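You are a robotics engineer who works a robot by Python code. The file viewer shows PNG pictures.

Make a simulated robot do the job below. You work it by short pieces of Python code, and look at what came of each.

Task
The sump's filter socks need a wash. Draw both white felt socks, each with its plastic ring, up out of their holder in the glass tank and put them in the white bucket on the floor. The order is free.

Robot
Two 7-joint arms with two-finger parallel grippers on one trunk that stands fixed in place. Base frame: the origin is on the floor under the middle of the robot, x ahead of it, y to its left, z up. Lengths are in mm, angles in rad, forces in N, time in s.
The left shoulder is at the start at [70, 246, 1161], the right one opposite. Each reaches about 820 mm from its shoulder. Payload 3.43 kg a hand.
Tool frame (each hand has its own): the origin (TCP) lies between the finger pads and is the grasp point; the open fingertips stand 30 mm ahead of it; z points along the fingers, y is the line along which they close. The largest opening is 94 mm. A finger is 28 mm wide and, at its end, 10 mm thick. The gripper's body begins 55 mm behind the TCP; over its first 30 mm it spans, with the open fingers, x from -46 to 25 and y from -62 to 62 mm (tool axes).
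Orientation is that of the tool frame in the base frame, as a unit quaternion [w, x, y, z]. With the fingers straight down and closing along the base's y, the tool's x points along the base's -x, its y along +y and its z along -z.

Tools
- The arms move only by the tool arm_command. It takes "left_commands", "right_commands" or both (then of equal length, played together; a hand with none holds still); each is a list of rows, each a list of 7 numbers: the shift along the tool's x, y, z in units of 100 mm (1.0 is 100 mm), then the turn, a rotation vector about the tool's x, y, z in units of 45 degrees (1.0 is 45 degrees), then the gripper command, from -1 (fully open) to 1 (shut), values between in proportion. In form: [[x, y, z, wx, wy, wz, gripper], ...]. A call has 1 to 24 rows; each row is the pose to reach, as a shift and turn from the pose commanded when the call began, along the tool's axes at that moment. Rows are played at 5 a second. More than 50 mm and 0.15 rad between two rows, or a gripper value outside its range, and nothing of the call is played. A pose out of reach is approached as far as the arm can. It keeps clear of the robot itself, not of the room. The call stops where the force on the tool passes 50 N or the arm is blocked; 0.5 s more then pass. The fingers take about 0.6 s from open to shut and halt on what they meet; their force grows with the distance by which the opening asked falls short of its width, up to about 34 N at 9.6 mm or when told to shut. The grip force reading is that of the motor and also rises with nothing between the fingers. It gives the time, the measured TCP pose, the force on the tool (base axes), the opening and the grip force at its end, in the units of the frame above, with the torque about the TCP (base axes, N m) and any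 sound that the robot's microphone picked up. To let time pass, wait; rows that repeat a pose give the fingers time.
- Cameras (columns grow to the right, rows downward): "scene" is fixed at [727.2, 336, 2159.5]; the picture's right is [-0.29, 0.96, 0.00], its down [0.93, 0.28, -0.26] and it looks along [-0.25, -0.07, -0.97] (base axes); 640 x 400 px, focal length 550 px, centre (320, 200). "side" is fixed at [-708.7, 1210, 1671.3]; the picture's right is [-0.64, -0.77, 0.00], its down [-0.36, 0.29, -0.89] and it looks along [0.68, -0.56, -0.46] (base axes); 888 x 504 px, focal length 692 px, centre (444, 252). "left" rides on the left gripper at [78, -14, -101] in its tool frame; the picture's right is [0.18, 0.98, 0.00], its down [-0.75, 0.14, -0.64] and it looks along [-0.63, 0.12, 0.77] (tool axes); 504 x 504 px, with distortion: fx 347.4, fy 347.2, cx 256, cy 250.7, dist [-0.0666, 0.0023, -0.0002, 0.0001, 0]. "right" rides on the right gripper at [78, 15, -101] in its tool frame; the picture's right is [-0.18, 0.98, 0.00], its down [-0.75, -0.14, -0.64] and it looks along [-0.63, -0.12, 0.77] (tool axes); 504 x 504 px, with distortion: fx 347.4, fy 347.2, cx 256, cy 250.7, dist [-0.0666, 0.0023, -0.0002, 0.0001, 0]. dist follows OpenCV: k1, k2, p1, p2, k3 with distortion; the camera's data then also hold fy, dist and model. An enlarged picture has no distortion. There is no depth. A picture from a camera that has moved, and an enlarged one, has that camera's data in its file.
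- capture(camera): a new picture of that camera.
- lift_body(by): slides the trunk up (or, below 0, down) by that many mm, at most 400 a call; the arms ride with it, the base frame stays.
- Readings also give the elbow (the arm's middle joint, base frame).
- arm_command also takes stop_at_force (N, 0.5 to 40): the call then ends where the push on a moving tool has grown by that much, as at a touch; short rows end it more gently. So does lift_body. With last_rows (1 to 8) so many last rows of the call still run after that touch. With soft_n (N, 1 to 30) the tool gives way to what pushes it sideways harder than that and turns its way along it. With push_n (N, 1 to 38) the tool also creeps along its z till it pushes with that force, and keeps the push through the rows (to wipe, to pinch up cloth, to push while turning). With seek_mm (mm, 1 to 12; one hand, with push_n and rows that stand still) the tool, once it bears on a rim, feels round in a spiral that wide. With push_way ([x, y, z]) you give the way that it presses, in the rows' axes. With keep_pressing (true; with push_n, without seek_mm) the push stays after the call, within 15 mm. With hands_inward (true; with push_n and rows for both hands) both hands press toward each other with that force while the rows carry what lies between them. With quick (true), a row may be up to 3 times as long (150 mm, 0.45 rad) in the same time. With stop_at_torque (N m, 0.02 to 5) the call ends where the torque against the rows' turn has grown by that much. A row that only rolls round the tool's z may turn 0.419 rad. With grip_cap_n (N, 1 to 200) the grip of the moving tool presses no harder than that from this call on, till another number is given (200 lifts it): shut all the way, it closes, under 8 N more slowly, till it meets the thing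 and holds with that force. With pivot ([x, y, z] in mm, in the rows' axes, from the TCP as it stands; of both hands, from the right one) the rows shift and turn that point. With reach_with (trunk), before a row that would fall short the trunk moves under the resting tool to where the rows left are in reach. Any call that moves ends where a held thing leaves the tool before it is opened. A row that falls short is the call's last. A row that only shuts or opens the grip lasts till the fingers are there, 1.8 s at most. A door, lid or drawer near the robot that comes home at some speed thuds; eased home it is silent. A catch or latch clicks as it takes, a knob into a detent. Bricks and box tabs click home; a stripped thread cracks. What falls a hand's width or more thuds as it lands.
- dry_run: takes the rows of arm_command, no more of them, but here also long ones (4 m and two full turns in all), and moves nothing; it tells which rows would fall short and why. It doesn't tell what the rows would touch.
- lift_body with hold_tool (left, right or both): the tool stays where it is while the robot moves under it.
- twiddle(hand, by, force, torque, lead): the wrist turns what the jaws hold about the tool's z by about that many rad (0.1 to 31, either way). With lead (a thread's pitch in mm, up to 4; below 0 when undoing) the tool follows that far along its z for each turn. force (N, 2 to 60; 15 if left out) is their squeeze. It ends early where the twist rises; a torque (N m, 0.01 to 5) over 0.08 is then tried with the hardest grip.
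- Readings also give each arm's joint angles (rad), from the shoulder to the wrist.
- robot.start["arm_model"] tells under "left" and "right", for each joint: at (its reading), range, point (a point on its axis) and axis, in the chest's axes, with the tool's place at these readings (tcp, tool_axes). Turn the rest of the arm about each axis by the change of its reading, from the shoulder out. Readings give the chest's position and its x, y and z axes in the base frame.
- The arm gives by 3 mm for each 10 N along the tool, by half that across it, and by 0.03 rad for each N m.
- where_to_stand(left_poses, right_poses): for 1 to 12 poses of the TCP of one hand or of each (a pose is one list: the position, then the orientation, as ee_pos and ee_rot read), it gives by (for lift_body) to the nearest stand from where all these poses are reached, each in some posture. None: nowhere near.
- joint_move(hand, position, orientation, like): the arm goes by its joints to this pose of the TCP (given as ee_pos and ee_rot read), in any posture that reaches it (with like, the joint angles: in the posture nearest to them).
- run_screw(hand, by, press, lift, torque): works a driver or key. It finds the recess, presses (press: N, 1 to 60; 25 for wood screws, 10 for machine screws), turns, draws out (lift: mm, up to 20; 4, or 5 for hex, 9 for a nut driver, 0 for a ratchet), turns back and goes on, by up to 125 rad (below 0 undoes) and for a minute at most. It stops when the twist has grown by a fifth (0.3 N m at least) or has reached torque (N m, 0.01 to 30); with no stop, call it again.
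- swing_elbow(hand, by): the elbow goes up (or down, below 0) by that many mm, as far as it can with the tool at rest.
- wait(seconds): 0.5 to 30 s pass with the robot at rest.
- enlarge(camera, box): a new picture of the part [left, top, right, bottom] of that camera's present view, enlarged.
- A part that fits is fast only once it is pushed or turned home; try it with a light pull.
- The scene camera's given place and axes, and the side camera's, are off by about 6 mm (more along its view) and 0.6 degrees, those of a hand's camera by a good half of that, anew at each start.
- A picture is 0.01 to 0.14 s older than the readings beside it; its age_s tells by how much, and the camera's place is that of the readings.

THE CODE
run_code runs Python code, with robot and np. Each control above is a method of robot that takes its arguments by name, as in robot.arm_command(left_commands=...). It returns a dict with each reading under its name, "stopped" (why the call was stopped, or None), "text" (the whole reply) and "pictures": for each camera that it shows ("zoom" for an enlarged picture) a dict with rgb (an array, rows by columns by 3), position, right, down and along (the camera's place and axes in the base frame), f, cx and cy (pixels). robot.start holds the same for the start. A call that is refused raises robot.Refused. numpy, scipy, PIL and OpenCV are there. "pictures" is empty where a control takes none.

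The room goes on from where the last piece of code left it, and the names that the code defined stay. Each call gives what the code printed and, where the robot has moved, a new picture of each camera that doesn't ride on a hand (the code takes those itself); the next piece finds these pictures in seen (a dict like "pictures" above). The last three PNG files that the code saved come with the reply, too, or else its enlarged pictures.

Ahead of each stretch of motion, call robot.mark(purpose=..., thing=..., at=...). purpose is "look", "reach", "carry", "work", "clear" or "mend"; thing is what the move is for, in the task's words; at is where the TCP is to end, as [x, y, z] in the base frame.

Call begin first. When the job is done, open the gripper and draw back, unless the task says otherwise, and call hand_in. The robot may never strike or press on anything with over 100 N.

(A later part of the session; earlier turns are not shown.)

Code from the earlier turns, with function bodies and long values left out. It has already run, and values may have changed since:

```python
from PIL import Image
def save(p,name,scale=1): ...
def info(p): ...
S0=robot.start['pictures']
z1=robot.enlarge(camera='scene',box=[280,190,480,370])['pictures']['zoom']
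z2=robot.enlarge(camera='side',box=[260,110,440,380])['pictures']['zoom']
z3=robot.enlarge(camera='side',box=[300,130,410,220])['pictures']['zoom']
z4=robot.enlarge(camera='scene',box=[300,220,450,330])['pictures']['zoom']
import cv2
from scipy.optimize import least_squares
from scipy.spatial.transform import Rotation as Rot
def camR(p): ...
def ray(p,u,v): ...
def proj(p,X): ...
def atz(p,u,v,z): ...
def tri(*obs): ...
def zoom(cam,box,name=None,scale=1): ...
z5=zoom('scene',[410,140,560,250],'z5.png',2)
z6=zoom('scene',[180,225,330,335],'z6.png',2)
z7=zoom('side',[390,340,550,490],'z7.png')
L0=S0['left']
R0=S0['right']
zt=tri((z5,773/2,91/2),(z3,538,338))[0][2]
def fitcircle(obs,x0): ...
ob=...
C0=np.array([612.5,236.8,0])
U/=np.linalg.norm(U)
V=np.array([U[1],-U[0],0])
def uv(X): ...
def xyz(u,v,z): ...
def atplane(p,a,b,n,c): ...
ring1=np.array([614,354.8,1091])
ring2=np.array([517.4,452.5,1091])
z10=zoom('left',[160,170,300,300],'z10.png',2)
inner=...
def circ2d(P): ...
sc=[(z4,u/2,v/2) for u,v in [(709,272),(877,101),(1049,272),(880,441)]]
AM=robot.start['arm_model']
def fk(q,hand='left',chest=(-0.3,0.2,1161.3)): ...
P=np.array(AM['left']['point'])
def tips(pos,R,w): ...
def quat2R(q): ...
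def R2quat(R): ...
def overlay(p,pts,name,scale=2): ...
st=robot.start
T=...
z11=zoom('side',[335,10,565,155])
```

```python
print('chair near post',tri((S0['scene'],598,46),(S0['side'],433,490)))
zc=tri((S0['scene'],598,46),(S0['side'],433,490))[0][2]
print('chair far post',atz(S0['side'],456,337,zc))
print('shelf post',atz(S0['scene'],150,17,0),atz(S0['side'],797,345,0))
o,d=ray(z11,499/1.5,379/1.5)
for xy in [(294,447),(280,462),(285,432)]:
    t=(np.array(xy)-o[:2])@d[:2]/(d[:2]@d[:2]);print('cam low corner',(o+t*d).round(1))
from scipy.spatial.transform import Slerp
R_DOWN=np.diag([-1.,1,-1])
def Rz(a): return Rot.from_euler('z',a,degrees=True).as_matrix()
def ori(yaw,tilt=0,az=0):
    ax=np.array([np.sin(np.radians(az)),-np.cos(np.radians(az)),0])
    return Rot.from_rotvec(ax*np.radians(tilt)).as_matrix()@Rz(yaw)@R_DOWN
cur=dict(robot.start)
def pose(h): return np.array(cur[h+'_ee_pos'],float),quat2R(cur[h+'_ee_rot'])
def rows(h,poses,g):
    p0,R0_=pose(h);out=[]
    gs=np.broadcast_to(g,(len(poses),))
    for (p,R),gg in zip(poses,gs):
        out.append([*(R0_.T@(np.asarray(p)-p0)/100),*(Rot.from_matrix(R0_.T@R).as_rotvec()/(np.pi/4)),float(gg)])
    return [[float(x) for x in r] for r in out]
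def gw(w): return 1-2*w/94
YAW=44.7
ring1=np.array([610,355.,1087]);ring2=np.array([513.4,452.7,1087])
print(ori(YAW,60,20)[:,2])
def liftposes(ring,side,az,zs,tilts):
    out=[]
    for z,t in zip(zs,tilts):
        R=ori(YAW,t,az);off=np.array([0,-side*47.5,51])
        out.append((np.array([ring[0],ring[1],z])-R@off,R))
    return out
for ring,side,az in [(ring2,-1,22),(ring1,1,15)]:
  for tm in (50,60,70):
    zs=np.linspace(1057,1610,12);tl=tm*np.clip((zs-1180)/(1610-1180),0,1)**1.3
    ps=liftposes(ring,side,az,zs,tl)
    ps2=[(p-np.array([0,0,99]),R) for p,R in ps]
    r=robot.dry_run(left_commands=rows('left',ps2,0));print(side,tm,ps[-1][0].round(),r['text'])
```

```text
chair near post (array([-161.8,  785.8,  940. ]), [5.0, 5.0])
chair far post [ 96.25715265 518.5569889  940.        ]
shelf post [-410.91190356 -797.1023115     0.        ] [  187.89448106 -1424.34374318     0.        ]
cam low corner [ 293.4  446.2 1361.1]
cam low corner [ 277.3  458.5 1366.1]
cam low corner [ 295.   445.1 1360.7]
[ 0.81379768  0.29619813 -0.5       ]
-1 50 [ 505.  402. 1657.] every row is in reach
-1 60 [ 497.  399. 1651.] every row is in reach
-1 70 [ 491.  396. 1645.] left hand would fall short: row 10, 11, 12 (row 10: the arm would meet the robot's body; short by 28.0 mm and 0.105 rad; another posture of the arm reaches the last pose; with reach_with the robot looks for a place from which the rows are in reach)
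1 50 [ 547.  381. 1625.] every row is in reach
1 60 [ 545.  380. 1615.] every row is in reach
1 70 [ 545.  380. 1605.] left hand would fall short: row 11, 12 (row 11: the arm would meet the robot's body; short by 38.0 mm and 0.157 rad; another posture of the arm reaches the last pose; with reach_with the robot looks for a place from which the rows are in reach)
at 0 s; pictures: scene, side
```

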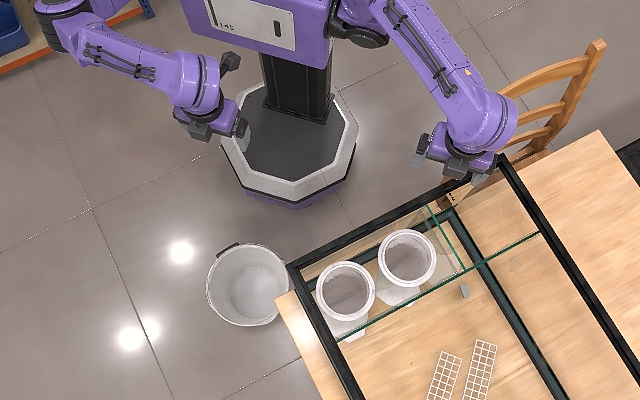

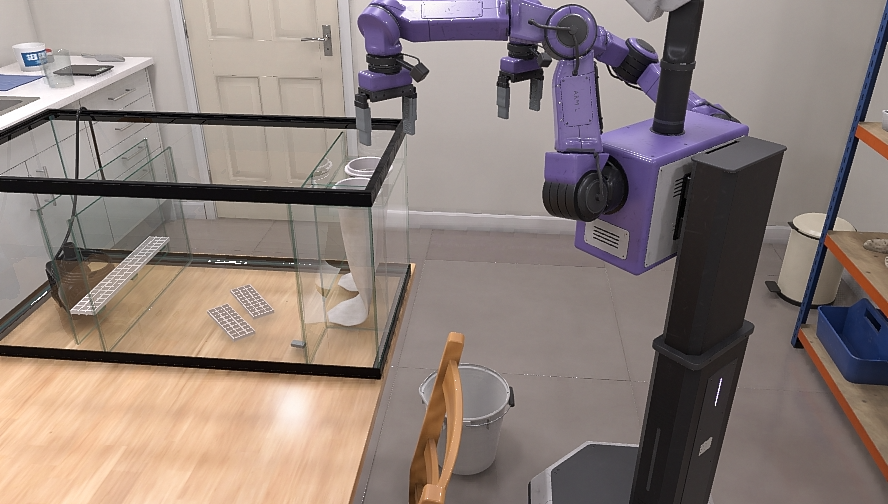

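```python
BK=np.array([598,44.])
for ring,side,az in [(ring2,-1,22),(ring1,1,15)]:
  for tm in (35,40,45):
    zs=np.linspace(1057,1600,12);tl=tm*np.clip((zs-1230)/(1600-1230),0,1)**1.3
    ps=liftposes(ring,side,az,zs,tl)
    ps2=[(p-np.array([0,0,99]),R) for p,R in ps]
    r=robot.dry_run(left_commands=rows('left',ps2,0));print(side,tm,ps[-1][0].round(),r['text'][:150])
def smooth(n):
    t=np.arange(1,n+1)/n;return 0.5-0.5*np.cos(np.pi*t)
def bez(P,s):
    P=[np.asarray(p,float) for p in P]
    while len(P)>1: P=[(1-s)*a+s*b for a,b in zip(P[:-1],P[1:])]
    return P[0]
def slerp(Ra,Rb,s): return Ra@Rot.from_rotvec(Rot.from_matrix(Ra.T@Rb).as_rotvec()*s).as_matrix()
def steps(h,ps):
    a=[pose(h)]+list(ps)
    return round(max(np.linalg.norm(b[0]-c[0]) for b,c in zip(a[:-1],a[1:])),1),round(max(Rot.from_matrix(b[1].T@c[1]).magnitude() for b,c in zip(a[:-1],a[1:])),3)
G2=ring2-47.5*U;print(G2)
p0,Ra=pose('left');N=14
pre=np.array([G2[0],G2[1],1145])
psL=[(bez([p0,[G2[0],G2[1],1275],[G2[0],G2[1],1255],pre],s),slerp(Ra,ori(YAW),min(1,s/0.75))) for s in smooth(N)]
pr,Rr=pose('right')
psR=[(bez([pr,[400,-290,1229]],s),Rr) for s in smooth(N)]
print(steps('left',psL),steps('right',psR));print([uv(p).tolist() for p,R in psL])
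gL=[-1+(gw(28)+1)*min(1,s/0.6) for s in smooth(N)]
print(robot.dry_run(left_commands=rows('left',psL,gL),right_commands=rows('right',psR,-1))['text'])
for t in (0,15,25):
    print(robot.where_to_stand(left_poses=[[600,20,220,*R2quat(ori(0,t,-21))]])['text'])
```

```text
-1 35 [ 517.  407. 1652.] left hand would fall short: row 11, 12 (row 11: the arm is stretched; short by 34.0 mm and 0.07 rad; the last pose is in reach with the trunk moved by
-1 40 [ 512.  405. 1651.] left hand would fall short: row 12 (row 12: the arm is stretched; short by 37.0 mm and 0.087 rad; the last pose is in reach with the trunk moved by 50
-1 45 [ 508.  403. 1649.] every row is in reach
1 35 [ 552.  382. 1628.] left hand would fall short: row 11, 12 (row 11: the arm is stretched; short by 41.0 mm and 0.087 rad; the last pose is in reach with the trunk moved b
1 40 [ 550.  382. 1624.] left hand would fall short: row 12 (row 12: the arm is stretched; short by 22.0 mm and 0.052 rad; the last pose is in reach with the trunk moved by 50
1 45 [ 548.  381. 1619.] every row is in reach
[ 546.78522719  418.9112947  1087.        ]
(np.float64(30.9), 0.116) (np.float64(37.7), 0.0)
[[323.6, -7.9, 1267.2], [307.6, 1.8, 1267.9], [284.3, 15.8, 1268.5], [257.9, 31.7, 1268.1], [232.3, 47.1, 1265.6], [210.8, 60.1, 1260.0], [194.9, 69.7, 1250.2], [184.8, 75.8, 1236.1], [179.2, 79.2, 1218.2], [176.8, 80.6, 1198.0], [175.9, 81.1, 1177.9], [175.7, 81.2, 1160.7], [175.7, 81.3, 1149.1], [175.7, 81.3, 1145.0]]
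right hand would fall short: row 10, 11, 12, 13, 14 (row 10: joint 7 at its end (1 is at the shoulder); short by 8.0 mm and 0.035 rad; another posture of the arm reaches the last pose; with reach_with the robot looks for a place from which the rows are in reach)
by: None
by: -600.0
by: -600.0
at 0 s; pictures: scene, side
```

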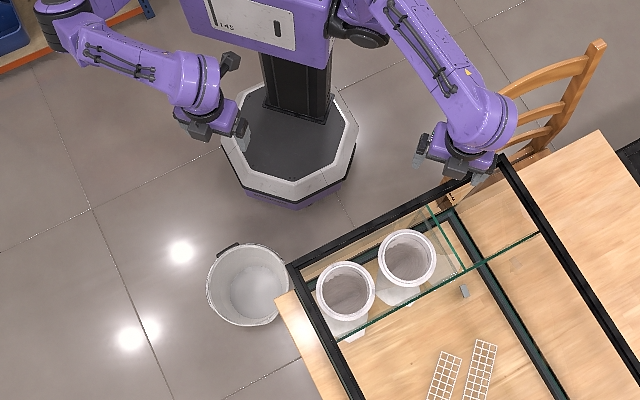

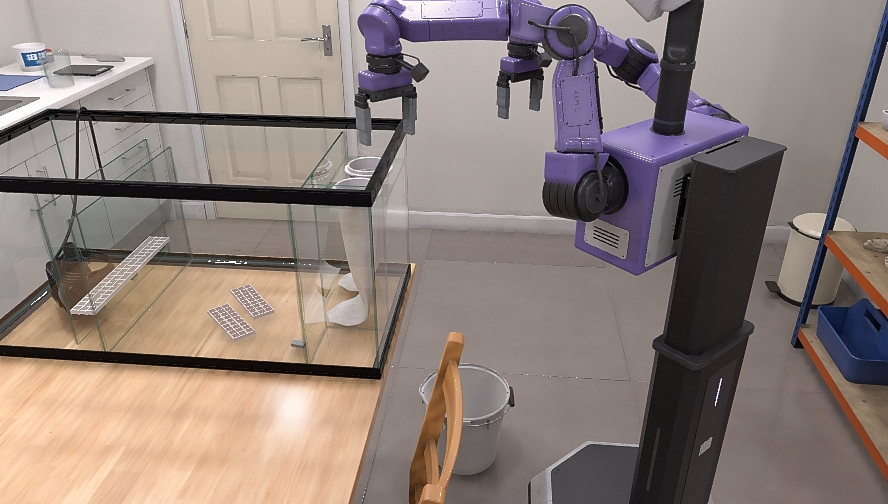

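```python
psR=[(bez([pr,[470,-110,1229],[450,-300,1229]],s),ori(-45*s)) for s in smooth(N)]
t=robot.dry_run(left_commands=rows('left',psL,gL),right_commands=rows('right',psR,-1))['text'];print(t)
def upd(r):
    cur.update({k:v for k,v in r.items() if k!='pictures'});print(r['text']);return r
if t.startswith('every'):
    robot.mark(purpose='reach',thing='first filter sock, by its plastic ring',at=[float(G2[0]),float(G2[1]),1108.])
    r=upd(robot.arm_command(left_commands=rows('left',psL,gL),right_commands=rows('right',psR,-1)))
    print(r['pictures'].keys())
    L1=robot.capture(camera='left')['pictures']['left'];save(L1,'l1.png',2)
    Z1=zoom('left',[150,110,400,360],'lz1.png',2)
```

```text
every row is in reach
time_s: 3.4
left_ee_pos: [545.9, 418.3, 1144.2]
left_ee_rot: [0.0, -0.379, 0.925, 0.0]
left_force: [-0.1, -0.6, 0.9]
left_wrist_torque: [0.0, -0.01, 0.01]
left_width: 28.1
left_grasp_force: 0.0
left_joint angles: [2.417, -0.166, -0.787, 1.286, 1.114, -1.695, 0.611]
left_elbow: [279.8, 220.5, 1364.5]
right_ee_pos: [448.3, -298.6, 1228.4]
right_ee_rot: [0.002, 0.383, 0.924, 0.0]
right_force: [-0.6, 0.4, 0.3]
right_wrist_torque: [-0.03, -0.02, -0.04]
right_width: 94.1
right_grasp_force: 0.1
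right_joint angles: [2.429, 1.007, 1.241, 1.688, 1.093, 2.484, -2.635]
right_elbow: [193.8, -474.7, 1289.8]
left joints allow a turn about the tool's z of: [5.236, -2.443]
right joints allow a turn about the tool's z of: [5.76, -0.349]
trunk travel left (down, up): [-741.0, 99.0]
chest position: [-0.3, 0.2, 1161.0]
chest axes: [[1.0, 0.0, -0.0002], [0.0, 1.0, -0.0001], [0.0002, 0.0001, 1.0]]
dict_keys([])
at 3 s; pictures: scene, side, l1.png, lz1.png
```

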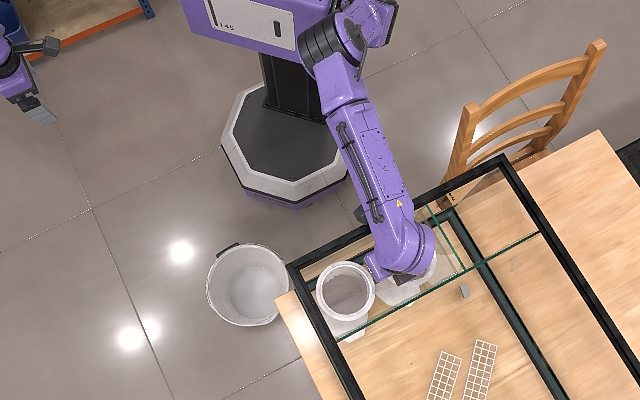

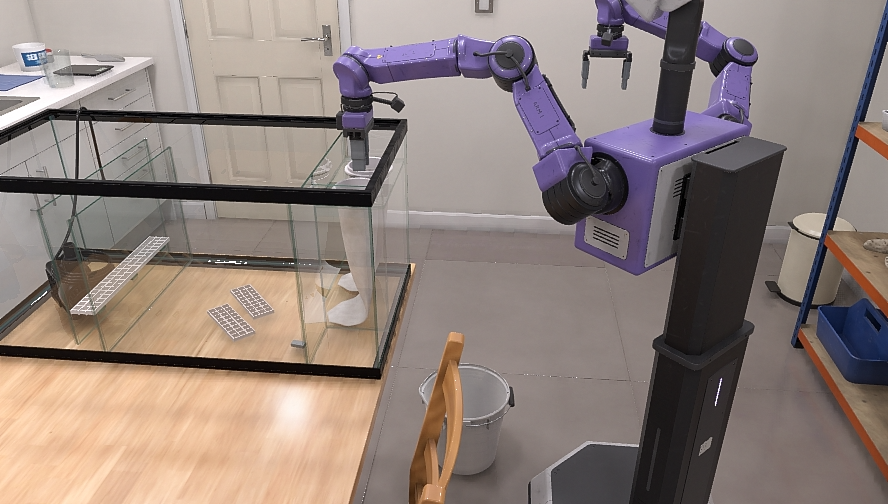

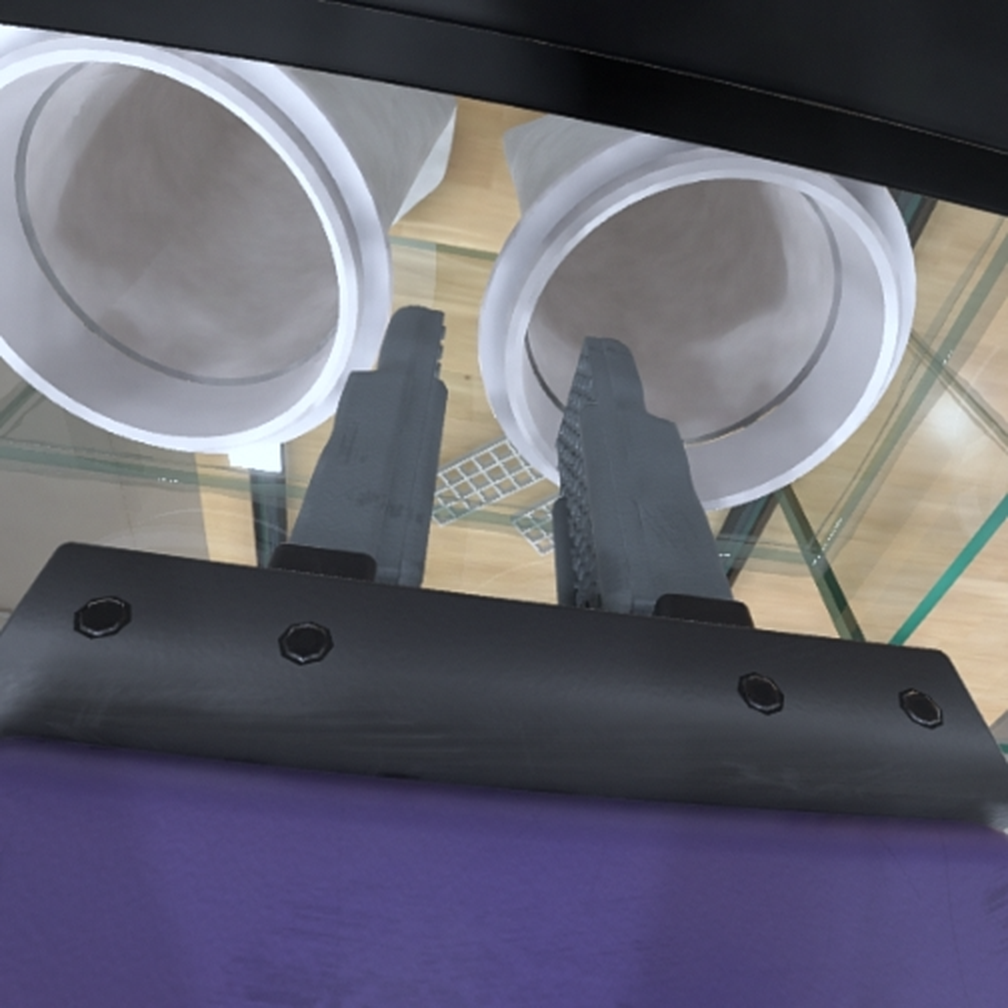

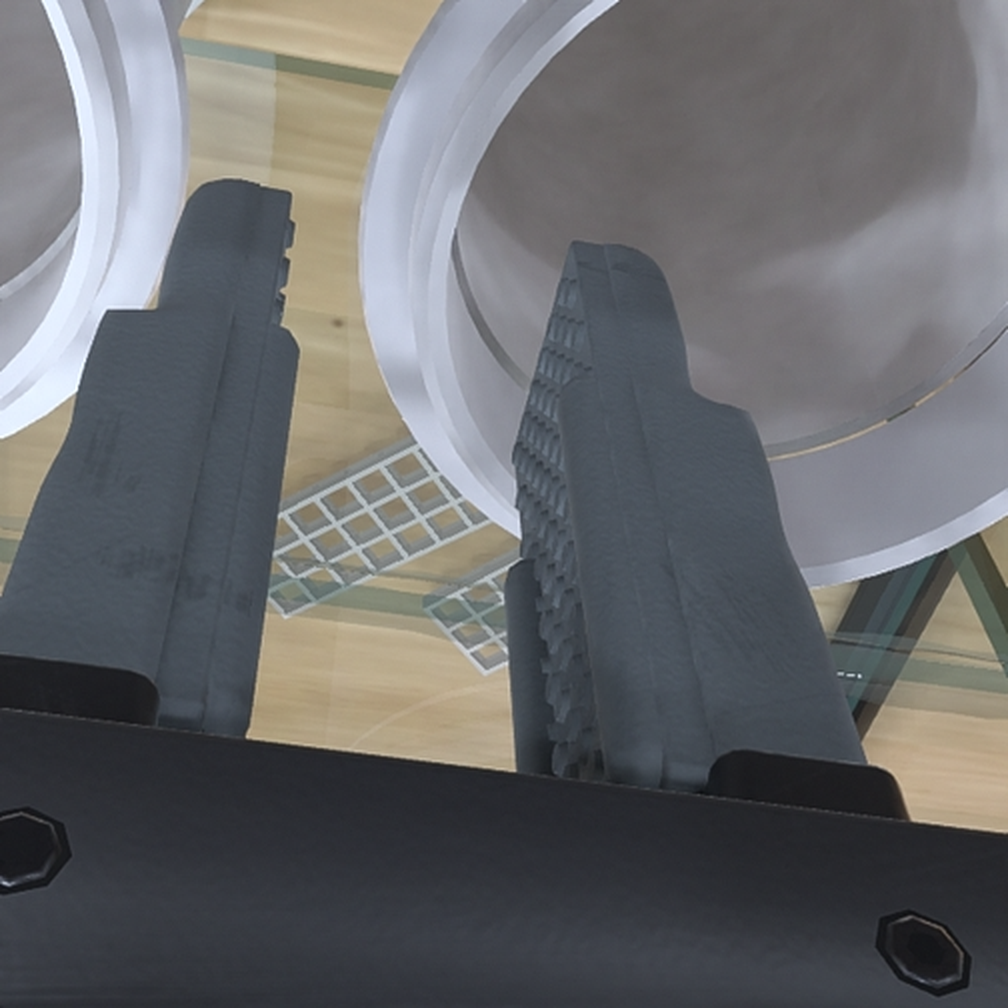

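```python
PL0=(np.array(st['left_ee_pos']),quat2R(st['left_ee_rot']));PL1=pose('left')
def corr(p,x,Rt=np.eye(3)):
    q=dict(p);dR=Rot.from_rotvec(Rt@np.radians(x[3:6])).as_matrix()
    q['position']=np.array(p['position'])+Rt@x[:3]
    for k in('right','down','along'): q[k]=dR@np.array(p[k])
    return q
h2=lambda L:[(a/2,b/2) for a,b in L]
r2_L1=h2([(527,335),(545,282),(600,225),(660,193),(740,179),(810,195),(862,240),(885,315),(870,380),(830,432),(780,473),(720,497)])
r1_L1=h2([(100,61),(30,76),(180,80),(250,126),(305,195),(339,295),(325,365),(280,415),(200,438),(120,425),(50,385),(5,342)])
r2_Z1=h2([(455,228),(475,165),(530,85),(600,15)])
r2_z10=[(u,v) for p,u,v in inner]
def bares(x):
    hc,sc_,sd=x[0:6],x[6:12],x[12:18];c1=x[18:20];c2=x[20:22];z=x[22];ri=x[23];a,dy,tz=x[24:27];K=x[27:30];B=x[30:34]
    res=list(hc[:3]/2.5)+list(hc[3:]/0.35)+list(sc_[:3]/5)+list(sc_[3:]/0.5)+list(sd[:3]/5)+list(sd[3:]/0.5)+[(a-13.5)/1,(dy-0.5)/0.7,(tz-30)/0.7]
    def circ(p,pts,c,s,z=z,r=ri):
        for u,v in pts:
            X=atz(p,u,v,z);res.append((np.hypot(*(X[:2]-c))-r)/s)
    def pt(p,u,v,X,s):
        o,d=ray(p,u,v);res.extend(np.cross(d,X-o)/s)
    l1=corr(L1,hc,PL1[1]);zz1=corr(Z1,hc,PL1[1]);l0=corr(L0,hc,PL0[1]);zz10=corr(z10,hc,PL0[1])
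    circ(l1,r2_L1,c2,.6);circ(l1,r1_L1,c1,.6);circ(zz1,r2_Z1,c2,.5);circ(zz10,r2_z10,c2,1.2)
    s4=corr(z4,sc_);circ(s4,h2([(709,272),(877,101),(1049,272),(880,441)]),c2,.5);circ(s4,h2([(257,515),(430,337),(603,512),(432,688)]),c1,.5)
    s3=corr(z3,sd);circ(s3,[(410,197),(530,156),(510,229)],c1,1.5)
    f=lambda P,sx,sy,w:P[0]+P[1]@np.array([sx*a,sy*(w/2+dy),tz])
    pt(l0,281/2,286/2,f(PL0,1,-1,94),.6);pt(l0,733/2,364/2,f(PL0,1,1,94),.6);pt(l0,691/2,464/2,f(PL0,-1,1,94),.6)
    pt(zz1,292/2,191/2,f(PL1,1,-1,28),.4);pt(zz1,571/2,241/2,f(PL1,1,1,28),.4);pt(zz1,513/2,458/2,f(PL1,-1,1,28),.6)
    s5=corr(z5,sc_);pt(s5,148/2,212/2,f(PL0,-1,-1,94),1.5);pt(s5,533/2,324/2,f(PL0,-1,1,94),1.5)
    s11=corr(z11,sd);pt(s11,256/1.5,706/1.5,f(PL0,1,1,94),1.5);pt(s11,468/1.5,654/1.5,f(PL0,1,-1,94),1.5)
    pt(s5,773/2,91/2,K,1);pt(s3,538,338,K,1.5)
    circ(corr(z6,sc_),h2([(292,440),(600,141),(886,430),(560,737),(380,660),(380,235)]),B[:2],2,B[2],B[3])
    circ(corr(z7,sd),[(425,79),(578,170),(430,267),(530,240),(520,100)],B[:2],3,B[2],B[3])
    circ(l0,h2([(112,105),(185,23),(225,227),(150,190),(299,125)]),B[:2],5,B[2],B[3])
    return np.array(res)
x0=np.r_[np.zeros(18),610,355,513,452,1087,46,13.5,.5,30,290,563,1180,598,44,260,140]
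s=least_squares(bares,x0);X_=s.x;np.set_printoptions(suppress=True,linewidth=150)
print(np.round(X_,2),np.sqrt(np.mean(s.fun**2)));print(np.round(np.sqrt(np.diag(np.linalg.inv(s.jac.T@s.jac))),1))
ring1=np.r_[X_[18:20],X_[22]];ring2=np.r_[X_[20:22],X_[22]]
print('ring2 in tool',PL1[1].T@(ring2-PL1[0]),'ring1',PL1[1].T@(ring1-PL1[0]))
z12=zoom('side',[310,80,450,200],'z12.png')
```

```text
[  -1.68    1.43   -2.5    -0.22    0.      0.04    0.54   -0.19   -9.51    0.27    0.47    0.38    0.7     3.13   -0.07    0.09    0.03   -0.13
  606.6   358.56  509.6   455.01 1091.05   45.65   13.8     0.79   30.01  284.41  565.65 1181.9   592.58   51.03  264.13  138.92] 0.8354445084267782
[0.7 0.4 1.  0.1 0.1 0.2 3.9 3.5 3.2 0.2 0.2 0.2 4.4 4.2 3.9 0.2 0.2 0.2 0.6 0.5 0.4 0.5 1.1 0.2 0.3 0.2 0.7 1.4 1.3 1.8 3.1 3.1 5.6 0.9]
ring2 in tool [ 0.10656668 51.62170258 53.15274379] ring1 [ -1.33043375 -85.15973461  53.15274379]
at 3 s; pictures: z12.png
```

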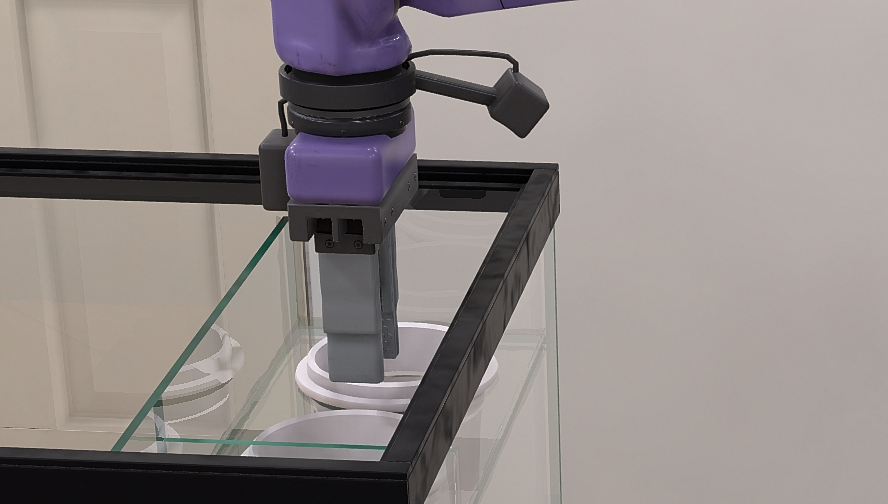

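```python
HC=X_[0:6];SC=X_[6:12];SD=X_[12:18];BK=X_[30:32]
G2=ring2-46.2*U
p0,Ra=pose('left');Rg=ori(YAW)
zs=[1139,1134,1129,1124,1120,1117,1115,1113.5,1112.3,1111.3,1110.3,1109.5]
fr=[.3,.65,.9]+[1]*9
ps=[(np.r_[p0[:2]+(G2[:2]-p0[:2])*f,z],Rg) for z,f in zip(zs,fr)]
# rows are relative to the commanded pose
cur['left_ee_pos']=pre.tolist();cur['left_ee_rot']=R2quat(Rg)
r=upd(robot.arm_command(left_commands=rows('left',ps,[gw(22)]+[gw(16)]*11),stop_at_force=4))
Z2=zoom('left',[150,90,400,340],'lz2.png',2)
z13=zoom('side',[310,100,450,200],'z13.png')
```

```text
time_s: 6.3
left_ee_pos: [542.7, 420.0, 1112.8]
left_ee_rot: [0.0, -0.379, 0.925, 0.0]
left_force: [-0.2, -0.1, 0.6]
left_wrist_torque: [0.0, 0.01, 0.03]
left_width: 15.8
left_grasp_force: 0.2
left_joint angles: [2.395, -0.178, -0.778, 1.363, 1.098, -1.59, 0.532]
left_elbow: [280.1, 214.6, 1359.4]
right_ee_pos: [448.2, -298.6, 1228.5]
right_ee_rot: [0.003, 0.383, 0.924, 0.0]
right_force: [-0.3, -0.1, 0.0]
right_wrist_torque: [0.02, -0.01, 0.04]
right_width: 94.1
right_grasp_force: 0.1
right_joint angles: [2.429, 1.005, 1.241, 1.688, 1.093, 2.484, -2.635]
right_elbow: [193.8, -474.7, 1289.8]
left joints allow a turn about the tool's z of: [4.712, -2.443]
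trunk travel left (down, up): [-741.0, 99.0]
chest position: [-0.4, -0.0, 1160.9]
chest axes: [[1.0, 0.0, -0.0001], [0.0, 1.0, 0.0001], [0.0001, -0.0001, 1.0]]
stopped in row 12 (left hand): the force on the tool changed by as much as was asked; the commanded pose now lies on the row's line, as far along as the tool got
at 6 s; pictures: scene, side, lz2.png, z13.png
```

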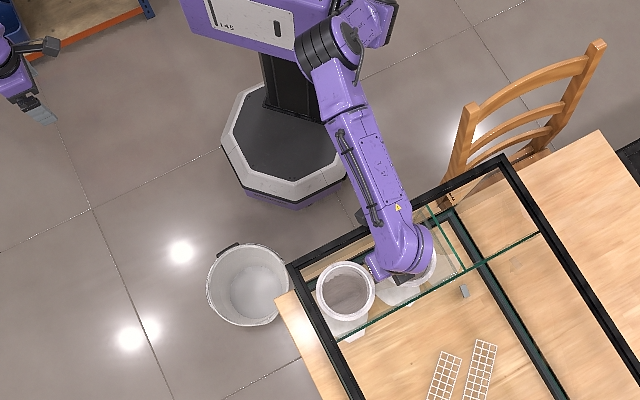

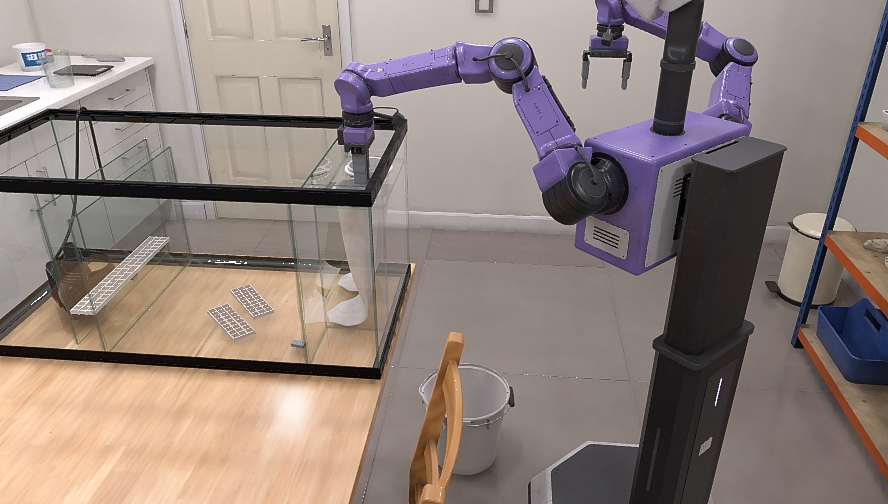

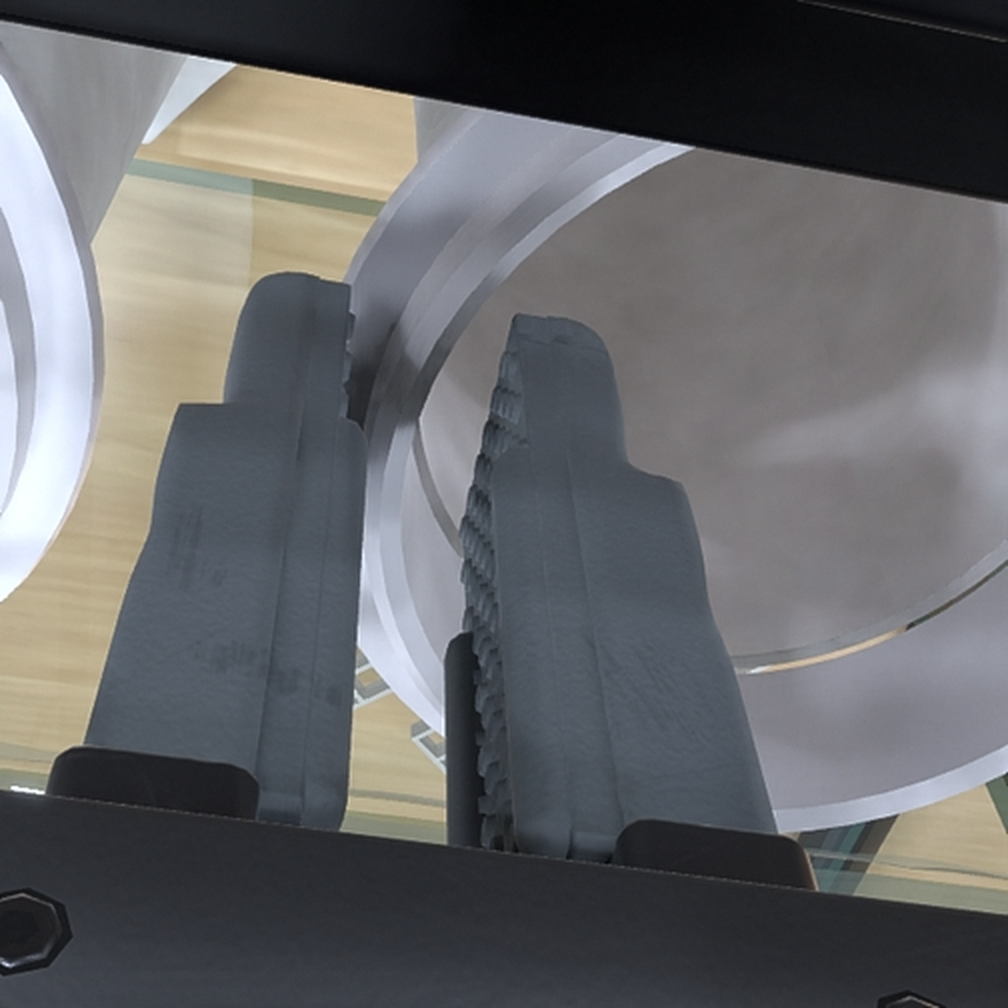

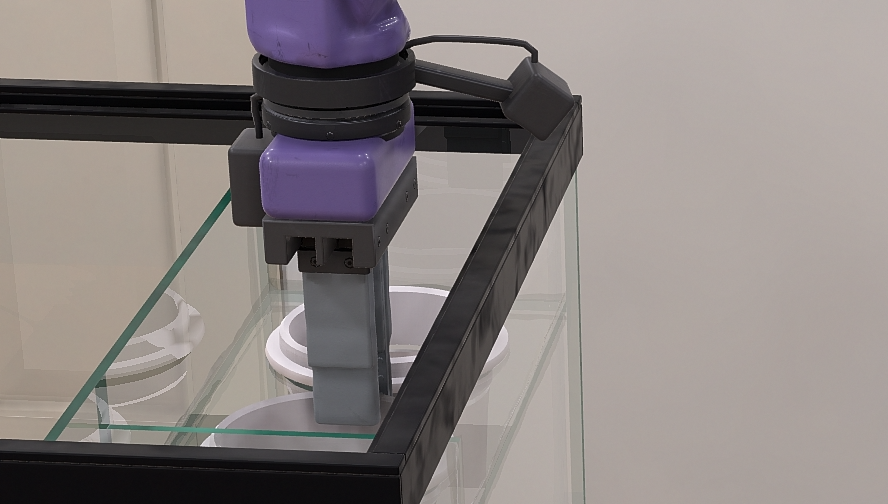

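```python
def brief(r):
    cur.update({k:v for k,v in r.items() if k!='pictures'})
    for l in r['text'].splitlines():
        if not l.startswith(('right','chest axes','left joints allow')): print(l)
    return r
r=brief(robot.arm_command(left_commands=[[0,0,0,0,0,0,1]]))
Z3=zoom('left',[150,90,400,340],'lz3.png',2)
if 1.0<cur['left_width']<8:
    robot.mark(purpose='work',thing='first filter sock, drawn up out of its holder',at=[500.,405.,1655.])
    r=brief(robot.lift_body(by=97,stop_at_force=15))
    L2=robot.capture(camera='left')['pictures']['left'];save(L2,'l2.png',2)
    z13=zoom('side',[260,60,460,340],'z13.png')
```

```text
time_s: 6.8
left_ee_pos: [542.9, 419.9, 1112.8]
left_ee_rot: [0.0, -0.379, 0.925, 0.0]
left_force: [-0.4, -0.1, 0.9]
left_mean force: [0.16, -0.2, 0.87]
left_wrist_torque: [0.01, -0.03, -0.01]
left_width: 6.0
left_grasp_force: 34.0
left_joint angles: [2.395, -0.178, -0.778, 1.363, 1.098, -1.59, 0.532]
left_elbow: [281.5, 214.5, 1360.1]
trunk travel left (down, up): [-741.0, 99.0]
chest position: [-0.4, -0.0, 1161.0]
time_s: 13.7
left_ee_pos: [541.8, 421.6, 1209.4]
left_ee_rot: [0.0, -0.379, 0.925, 0.0]
left_force: [-0.1, -0.7, -0.5]
left_wrist_torque: [0.0, -0.01, 0.0]
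left_width: 6.0
left_grasp_force: 32.8
left_joint angles: [2.398, -0.176, -0.777, 1.36, 1.096, -1.597, 0.538]
left_elbow: [278.8, 216.1, 1451.4]
trunk travel left (down, up): [-838.0, 2.0]
chest position: [1.0, 0.3, 1254.7]
at 14 s; pictures: scene, side, lz3.png, l2.png, z13.png
```

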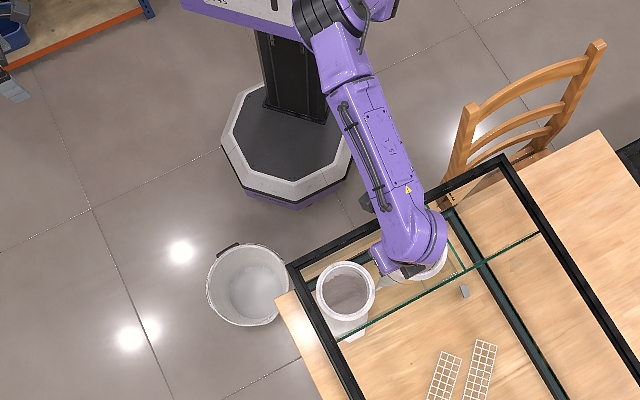

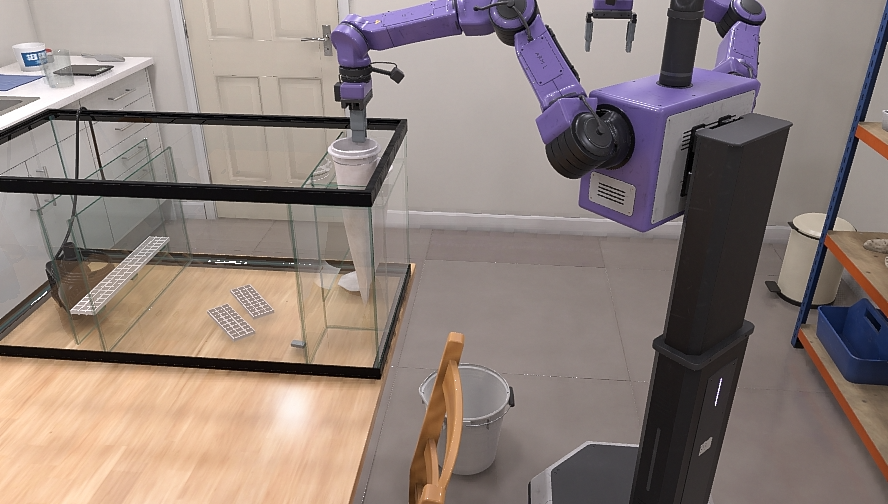

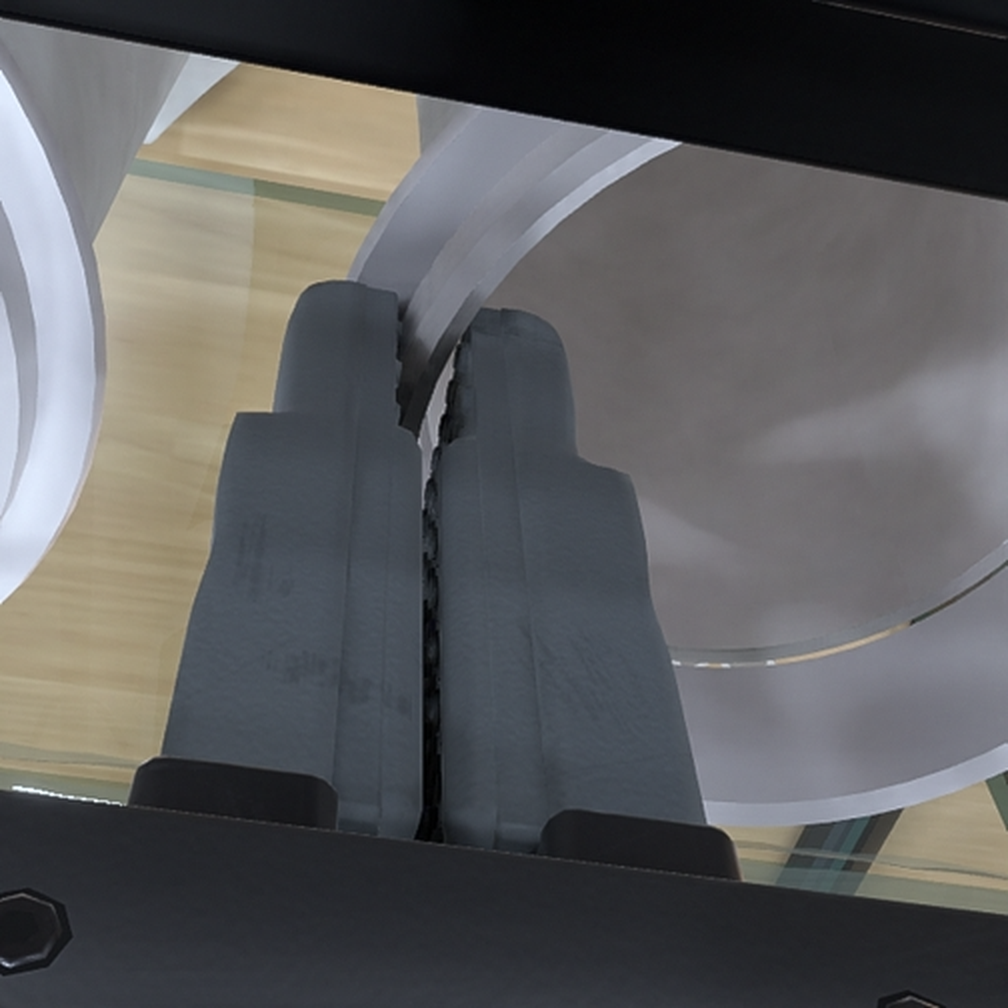

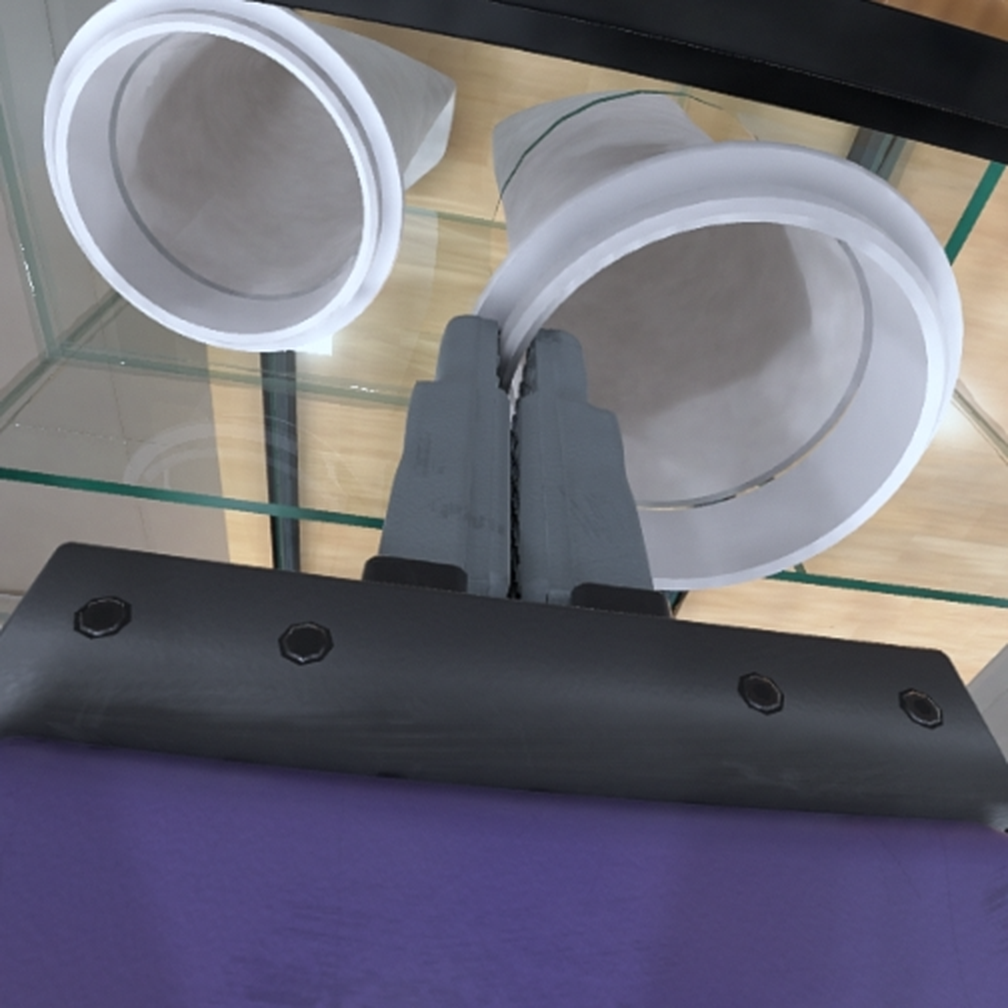

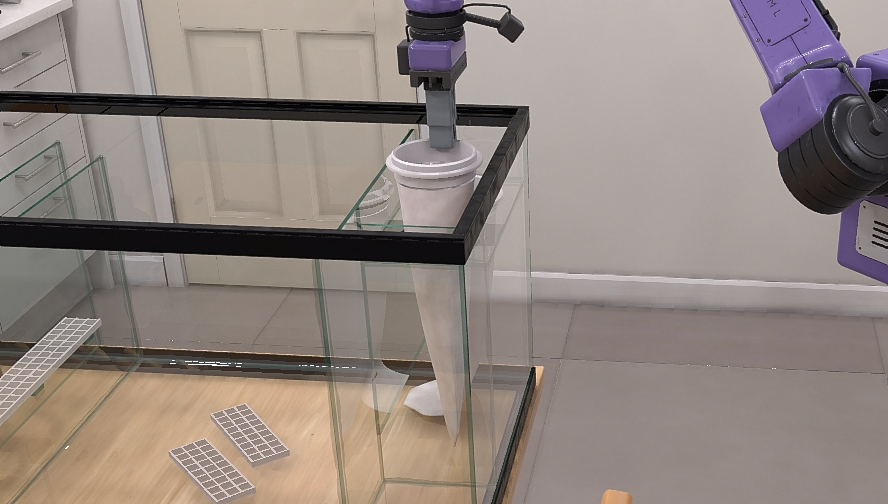

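```python
C0=C0+np.array([-6,3,0])
print(uv(ring1),uv(ring2))
print('tip',[uv(atplane(corr(z13,SD),456,445,U,u)) for u in (200,220,240)])
OFF2=np.array([0,46.2,52.])
def trap(n,a=0.25,b=None):
    b=a if b is None else b
    t=(np.arange(n)+.5)/n;v=np.minimum(1,np.minimum(t/a,(1-t)/b));s=np.cumsum(v);return s/s[-1]
def drawposes(ring,off,az,ztop,tm,n,zs0=1230):
    p0,Ra=pose('left');c0=p0+Ra@off;out=[]
    for s in trap(n,.2):
        z=c0[2]+(ztop-c0[2])*s;t=tm*np.clip((z-zs0)/(ztop-zs0),0,1)**1.3
        R=ori(YAW,t,az);out.append((np.r_[c0[:2]+(ring[:2]-c0[:2])*s,z]-R@off,R))
    return out
for ztop,tm in [(1580,40),(1590,43),(1590,46),(1600,48)]:
    ps=drawposes(ring2,OFF2,22,ztop,tm,24)
    print(ztop,tm,steps('left',ps),ps[-1][0].round(),robot.dry_run(left_commands=rows('left',ps,1))['text'][:200])
```

```text
[  84.4   83.5 1091. ] [ 221.2   82.3 1091. ]
tip [array([200. ,  83.2, 762.3]), array([220. ,  78.5, 775.2]), array([240. ,  73.8, 788. ])]
1580 40 (np.float64(22.5), 0.053) [ 507.  408. 1631.] every row is in reach
1590 43 (np.float64(23.1), 0.057) [ 505.  407. 1640.] every row is in reach
1590 46 (np.float64(23.1), 0.061) [ 502.  406. 1639.] every row is in reach
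1600 48 (np.float64(23.7), 0.064) [ 501.  405. 1648.] every row is in reach
at 14 s; pictures: scene, side
```

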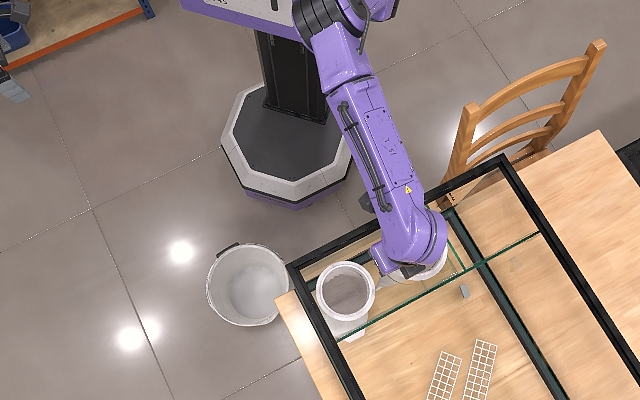

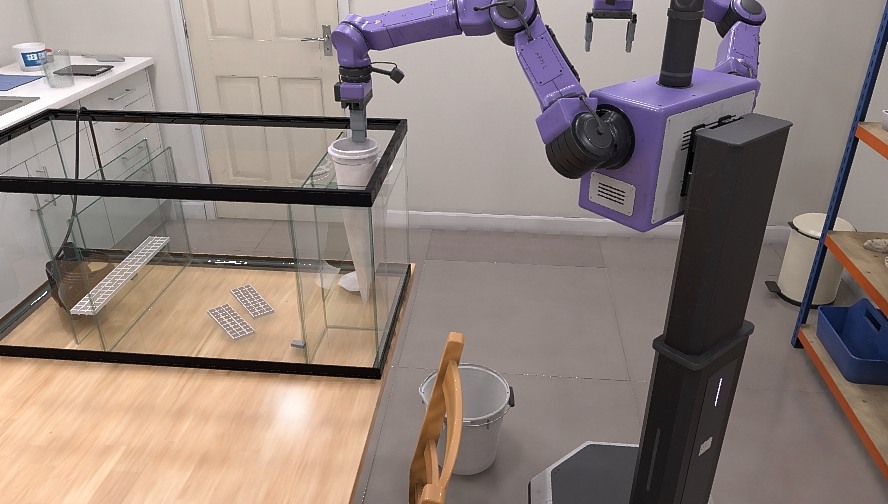

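```python
ps=drawposes(ring2,OFF2,22,1590,45,24)
r=brief(robot.arm_command(left_commands=rows('left',ps,1)))
L3=robot.capture(camera='left')['pictures']['left'];save(L3,'l3.png',2)
z14=zoom('side',[240,0,500,220],'z14.png')
```

```text
time_s: 16.9
left_ee_pos: [528.3, 414.3, 1436.2]
left_ee_rot: [0.127, -0.377, 0.917, -0.002]
left_force: [0.4, 0.2, 0.4]
left_wrist_torque: [0.0, 0.02, -0.04]
left_width: 0.1
left_grasp_force: 26.5
left_joint angles: [2.674, -0.145, -0.824, 1.047, 1.134, -1.93, 0.801]
left_elbow: [217.0, 227.2, 1507.4]
trunk travel left (down, up): [-838.0, 2.0]
chest position: [-2.0, -1.3, 1257.4]
heard: thud
stopped in row 13 (left hand): the held thing left the tool; the commanded pose is now the measured one
at 17 s; pictures: scene, side, l3.png, z14.png
```

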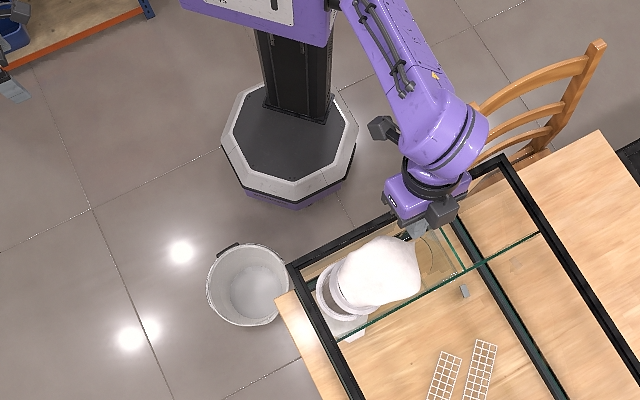

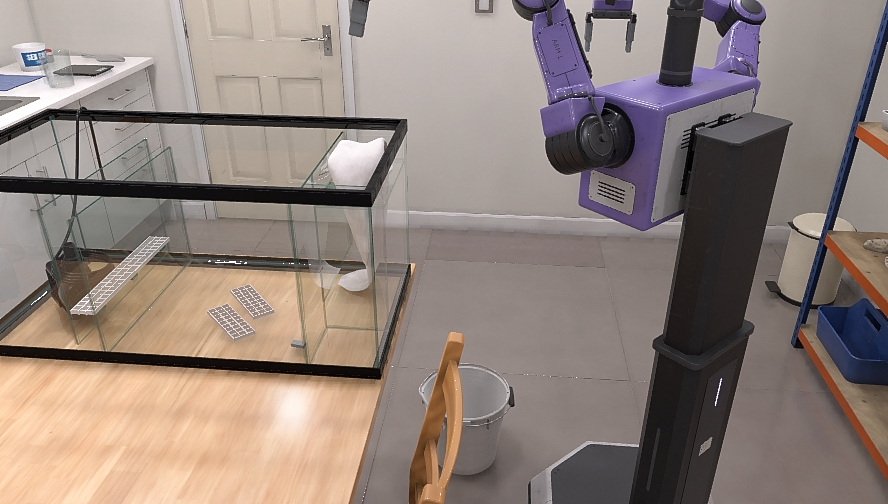

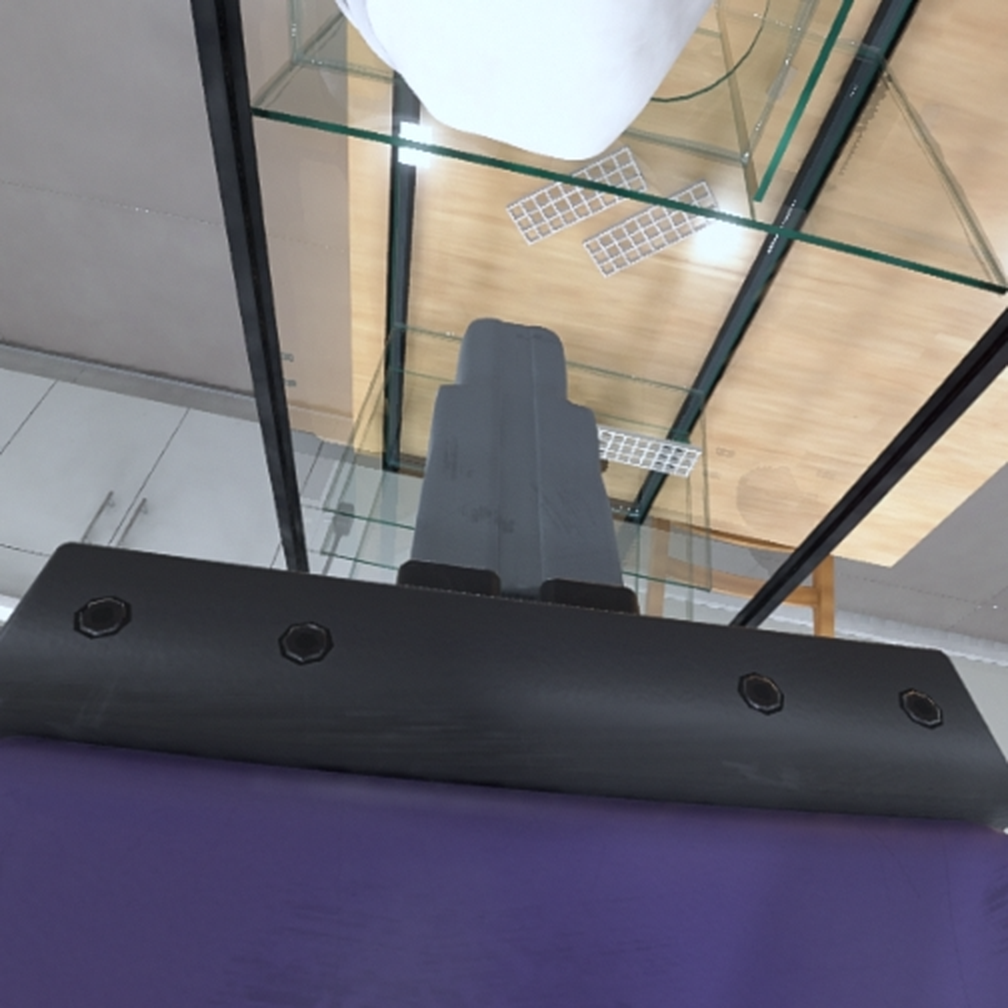

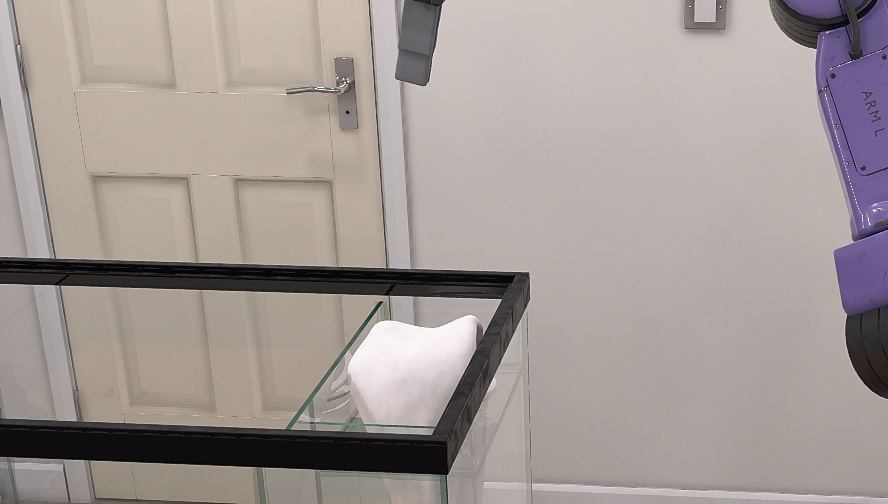

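```python
z15=zoom('scene',[300,220,450,330],'z15.png',2)
z16=zoom('side',[300,120,410,210],'z16.png')
z17=zoom('side',[280,190,420,330],'z17.png')
```

```text
at 17 s; pictures: z15.png, z16.png, z17.png
```

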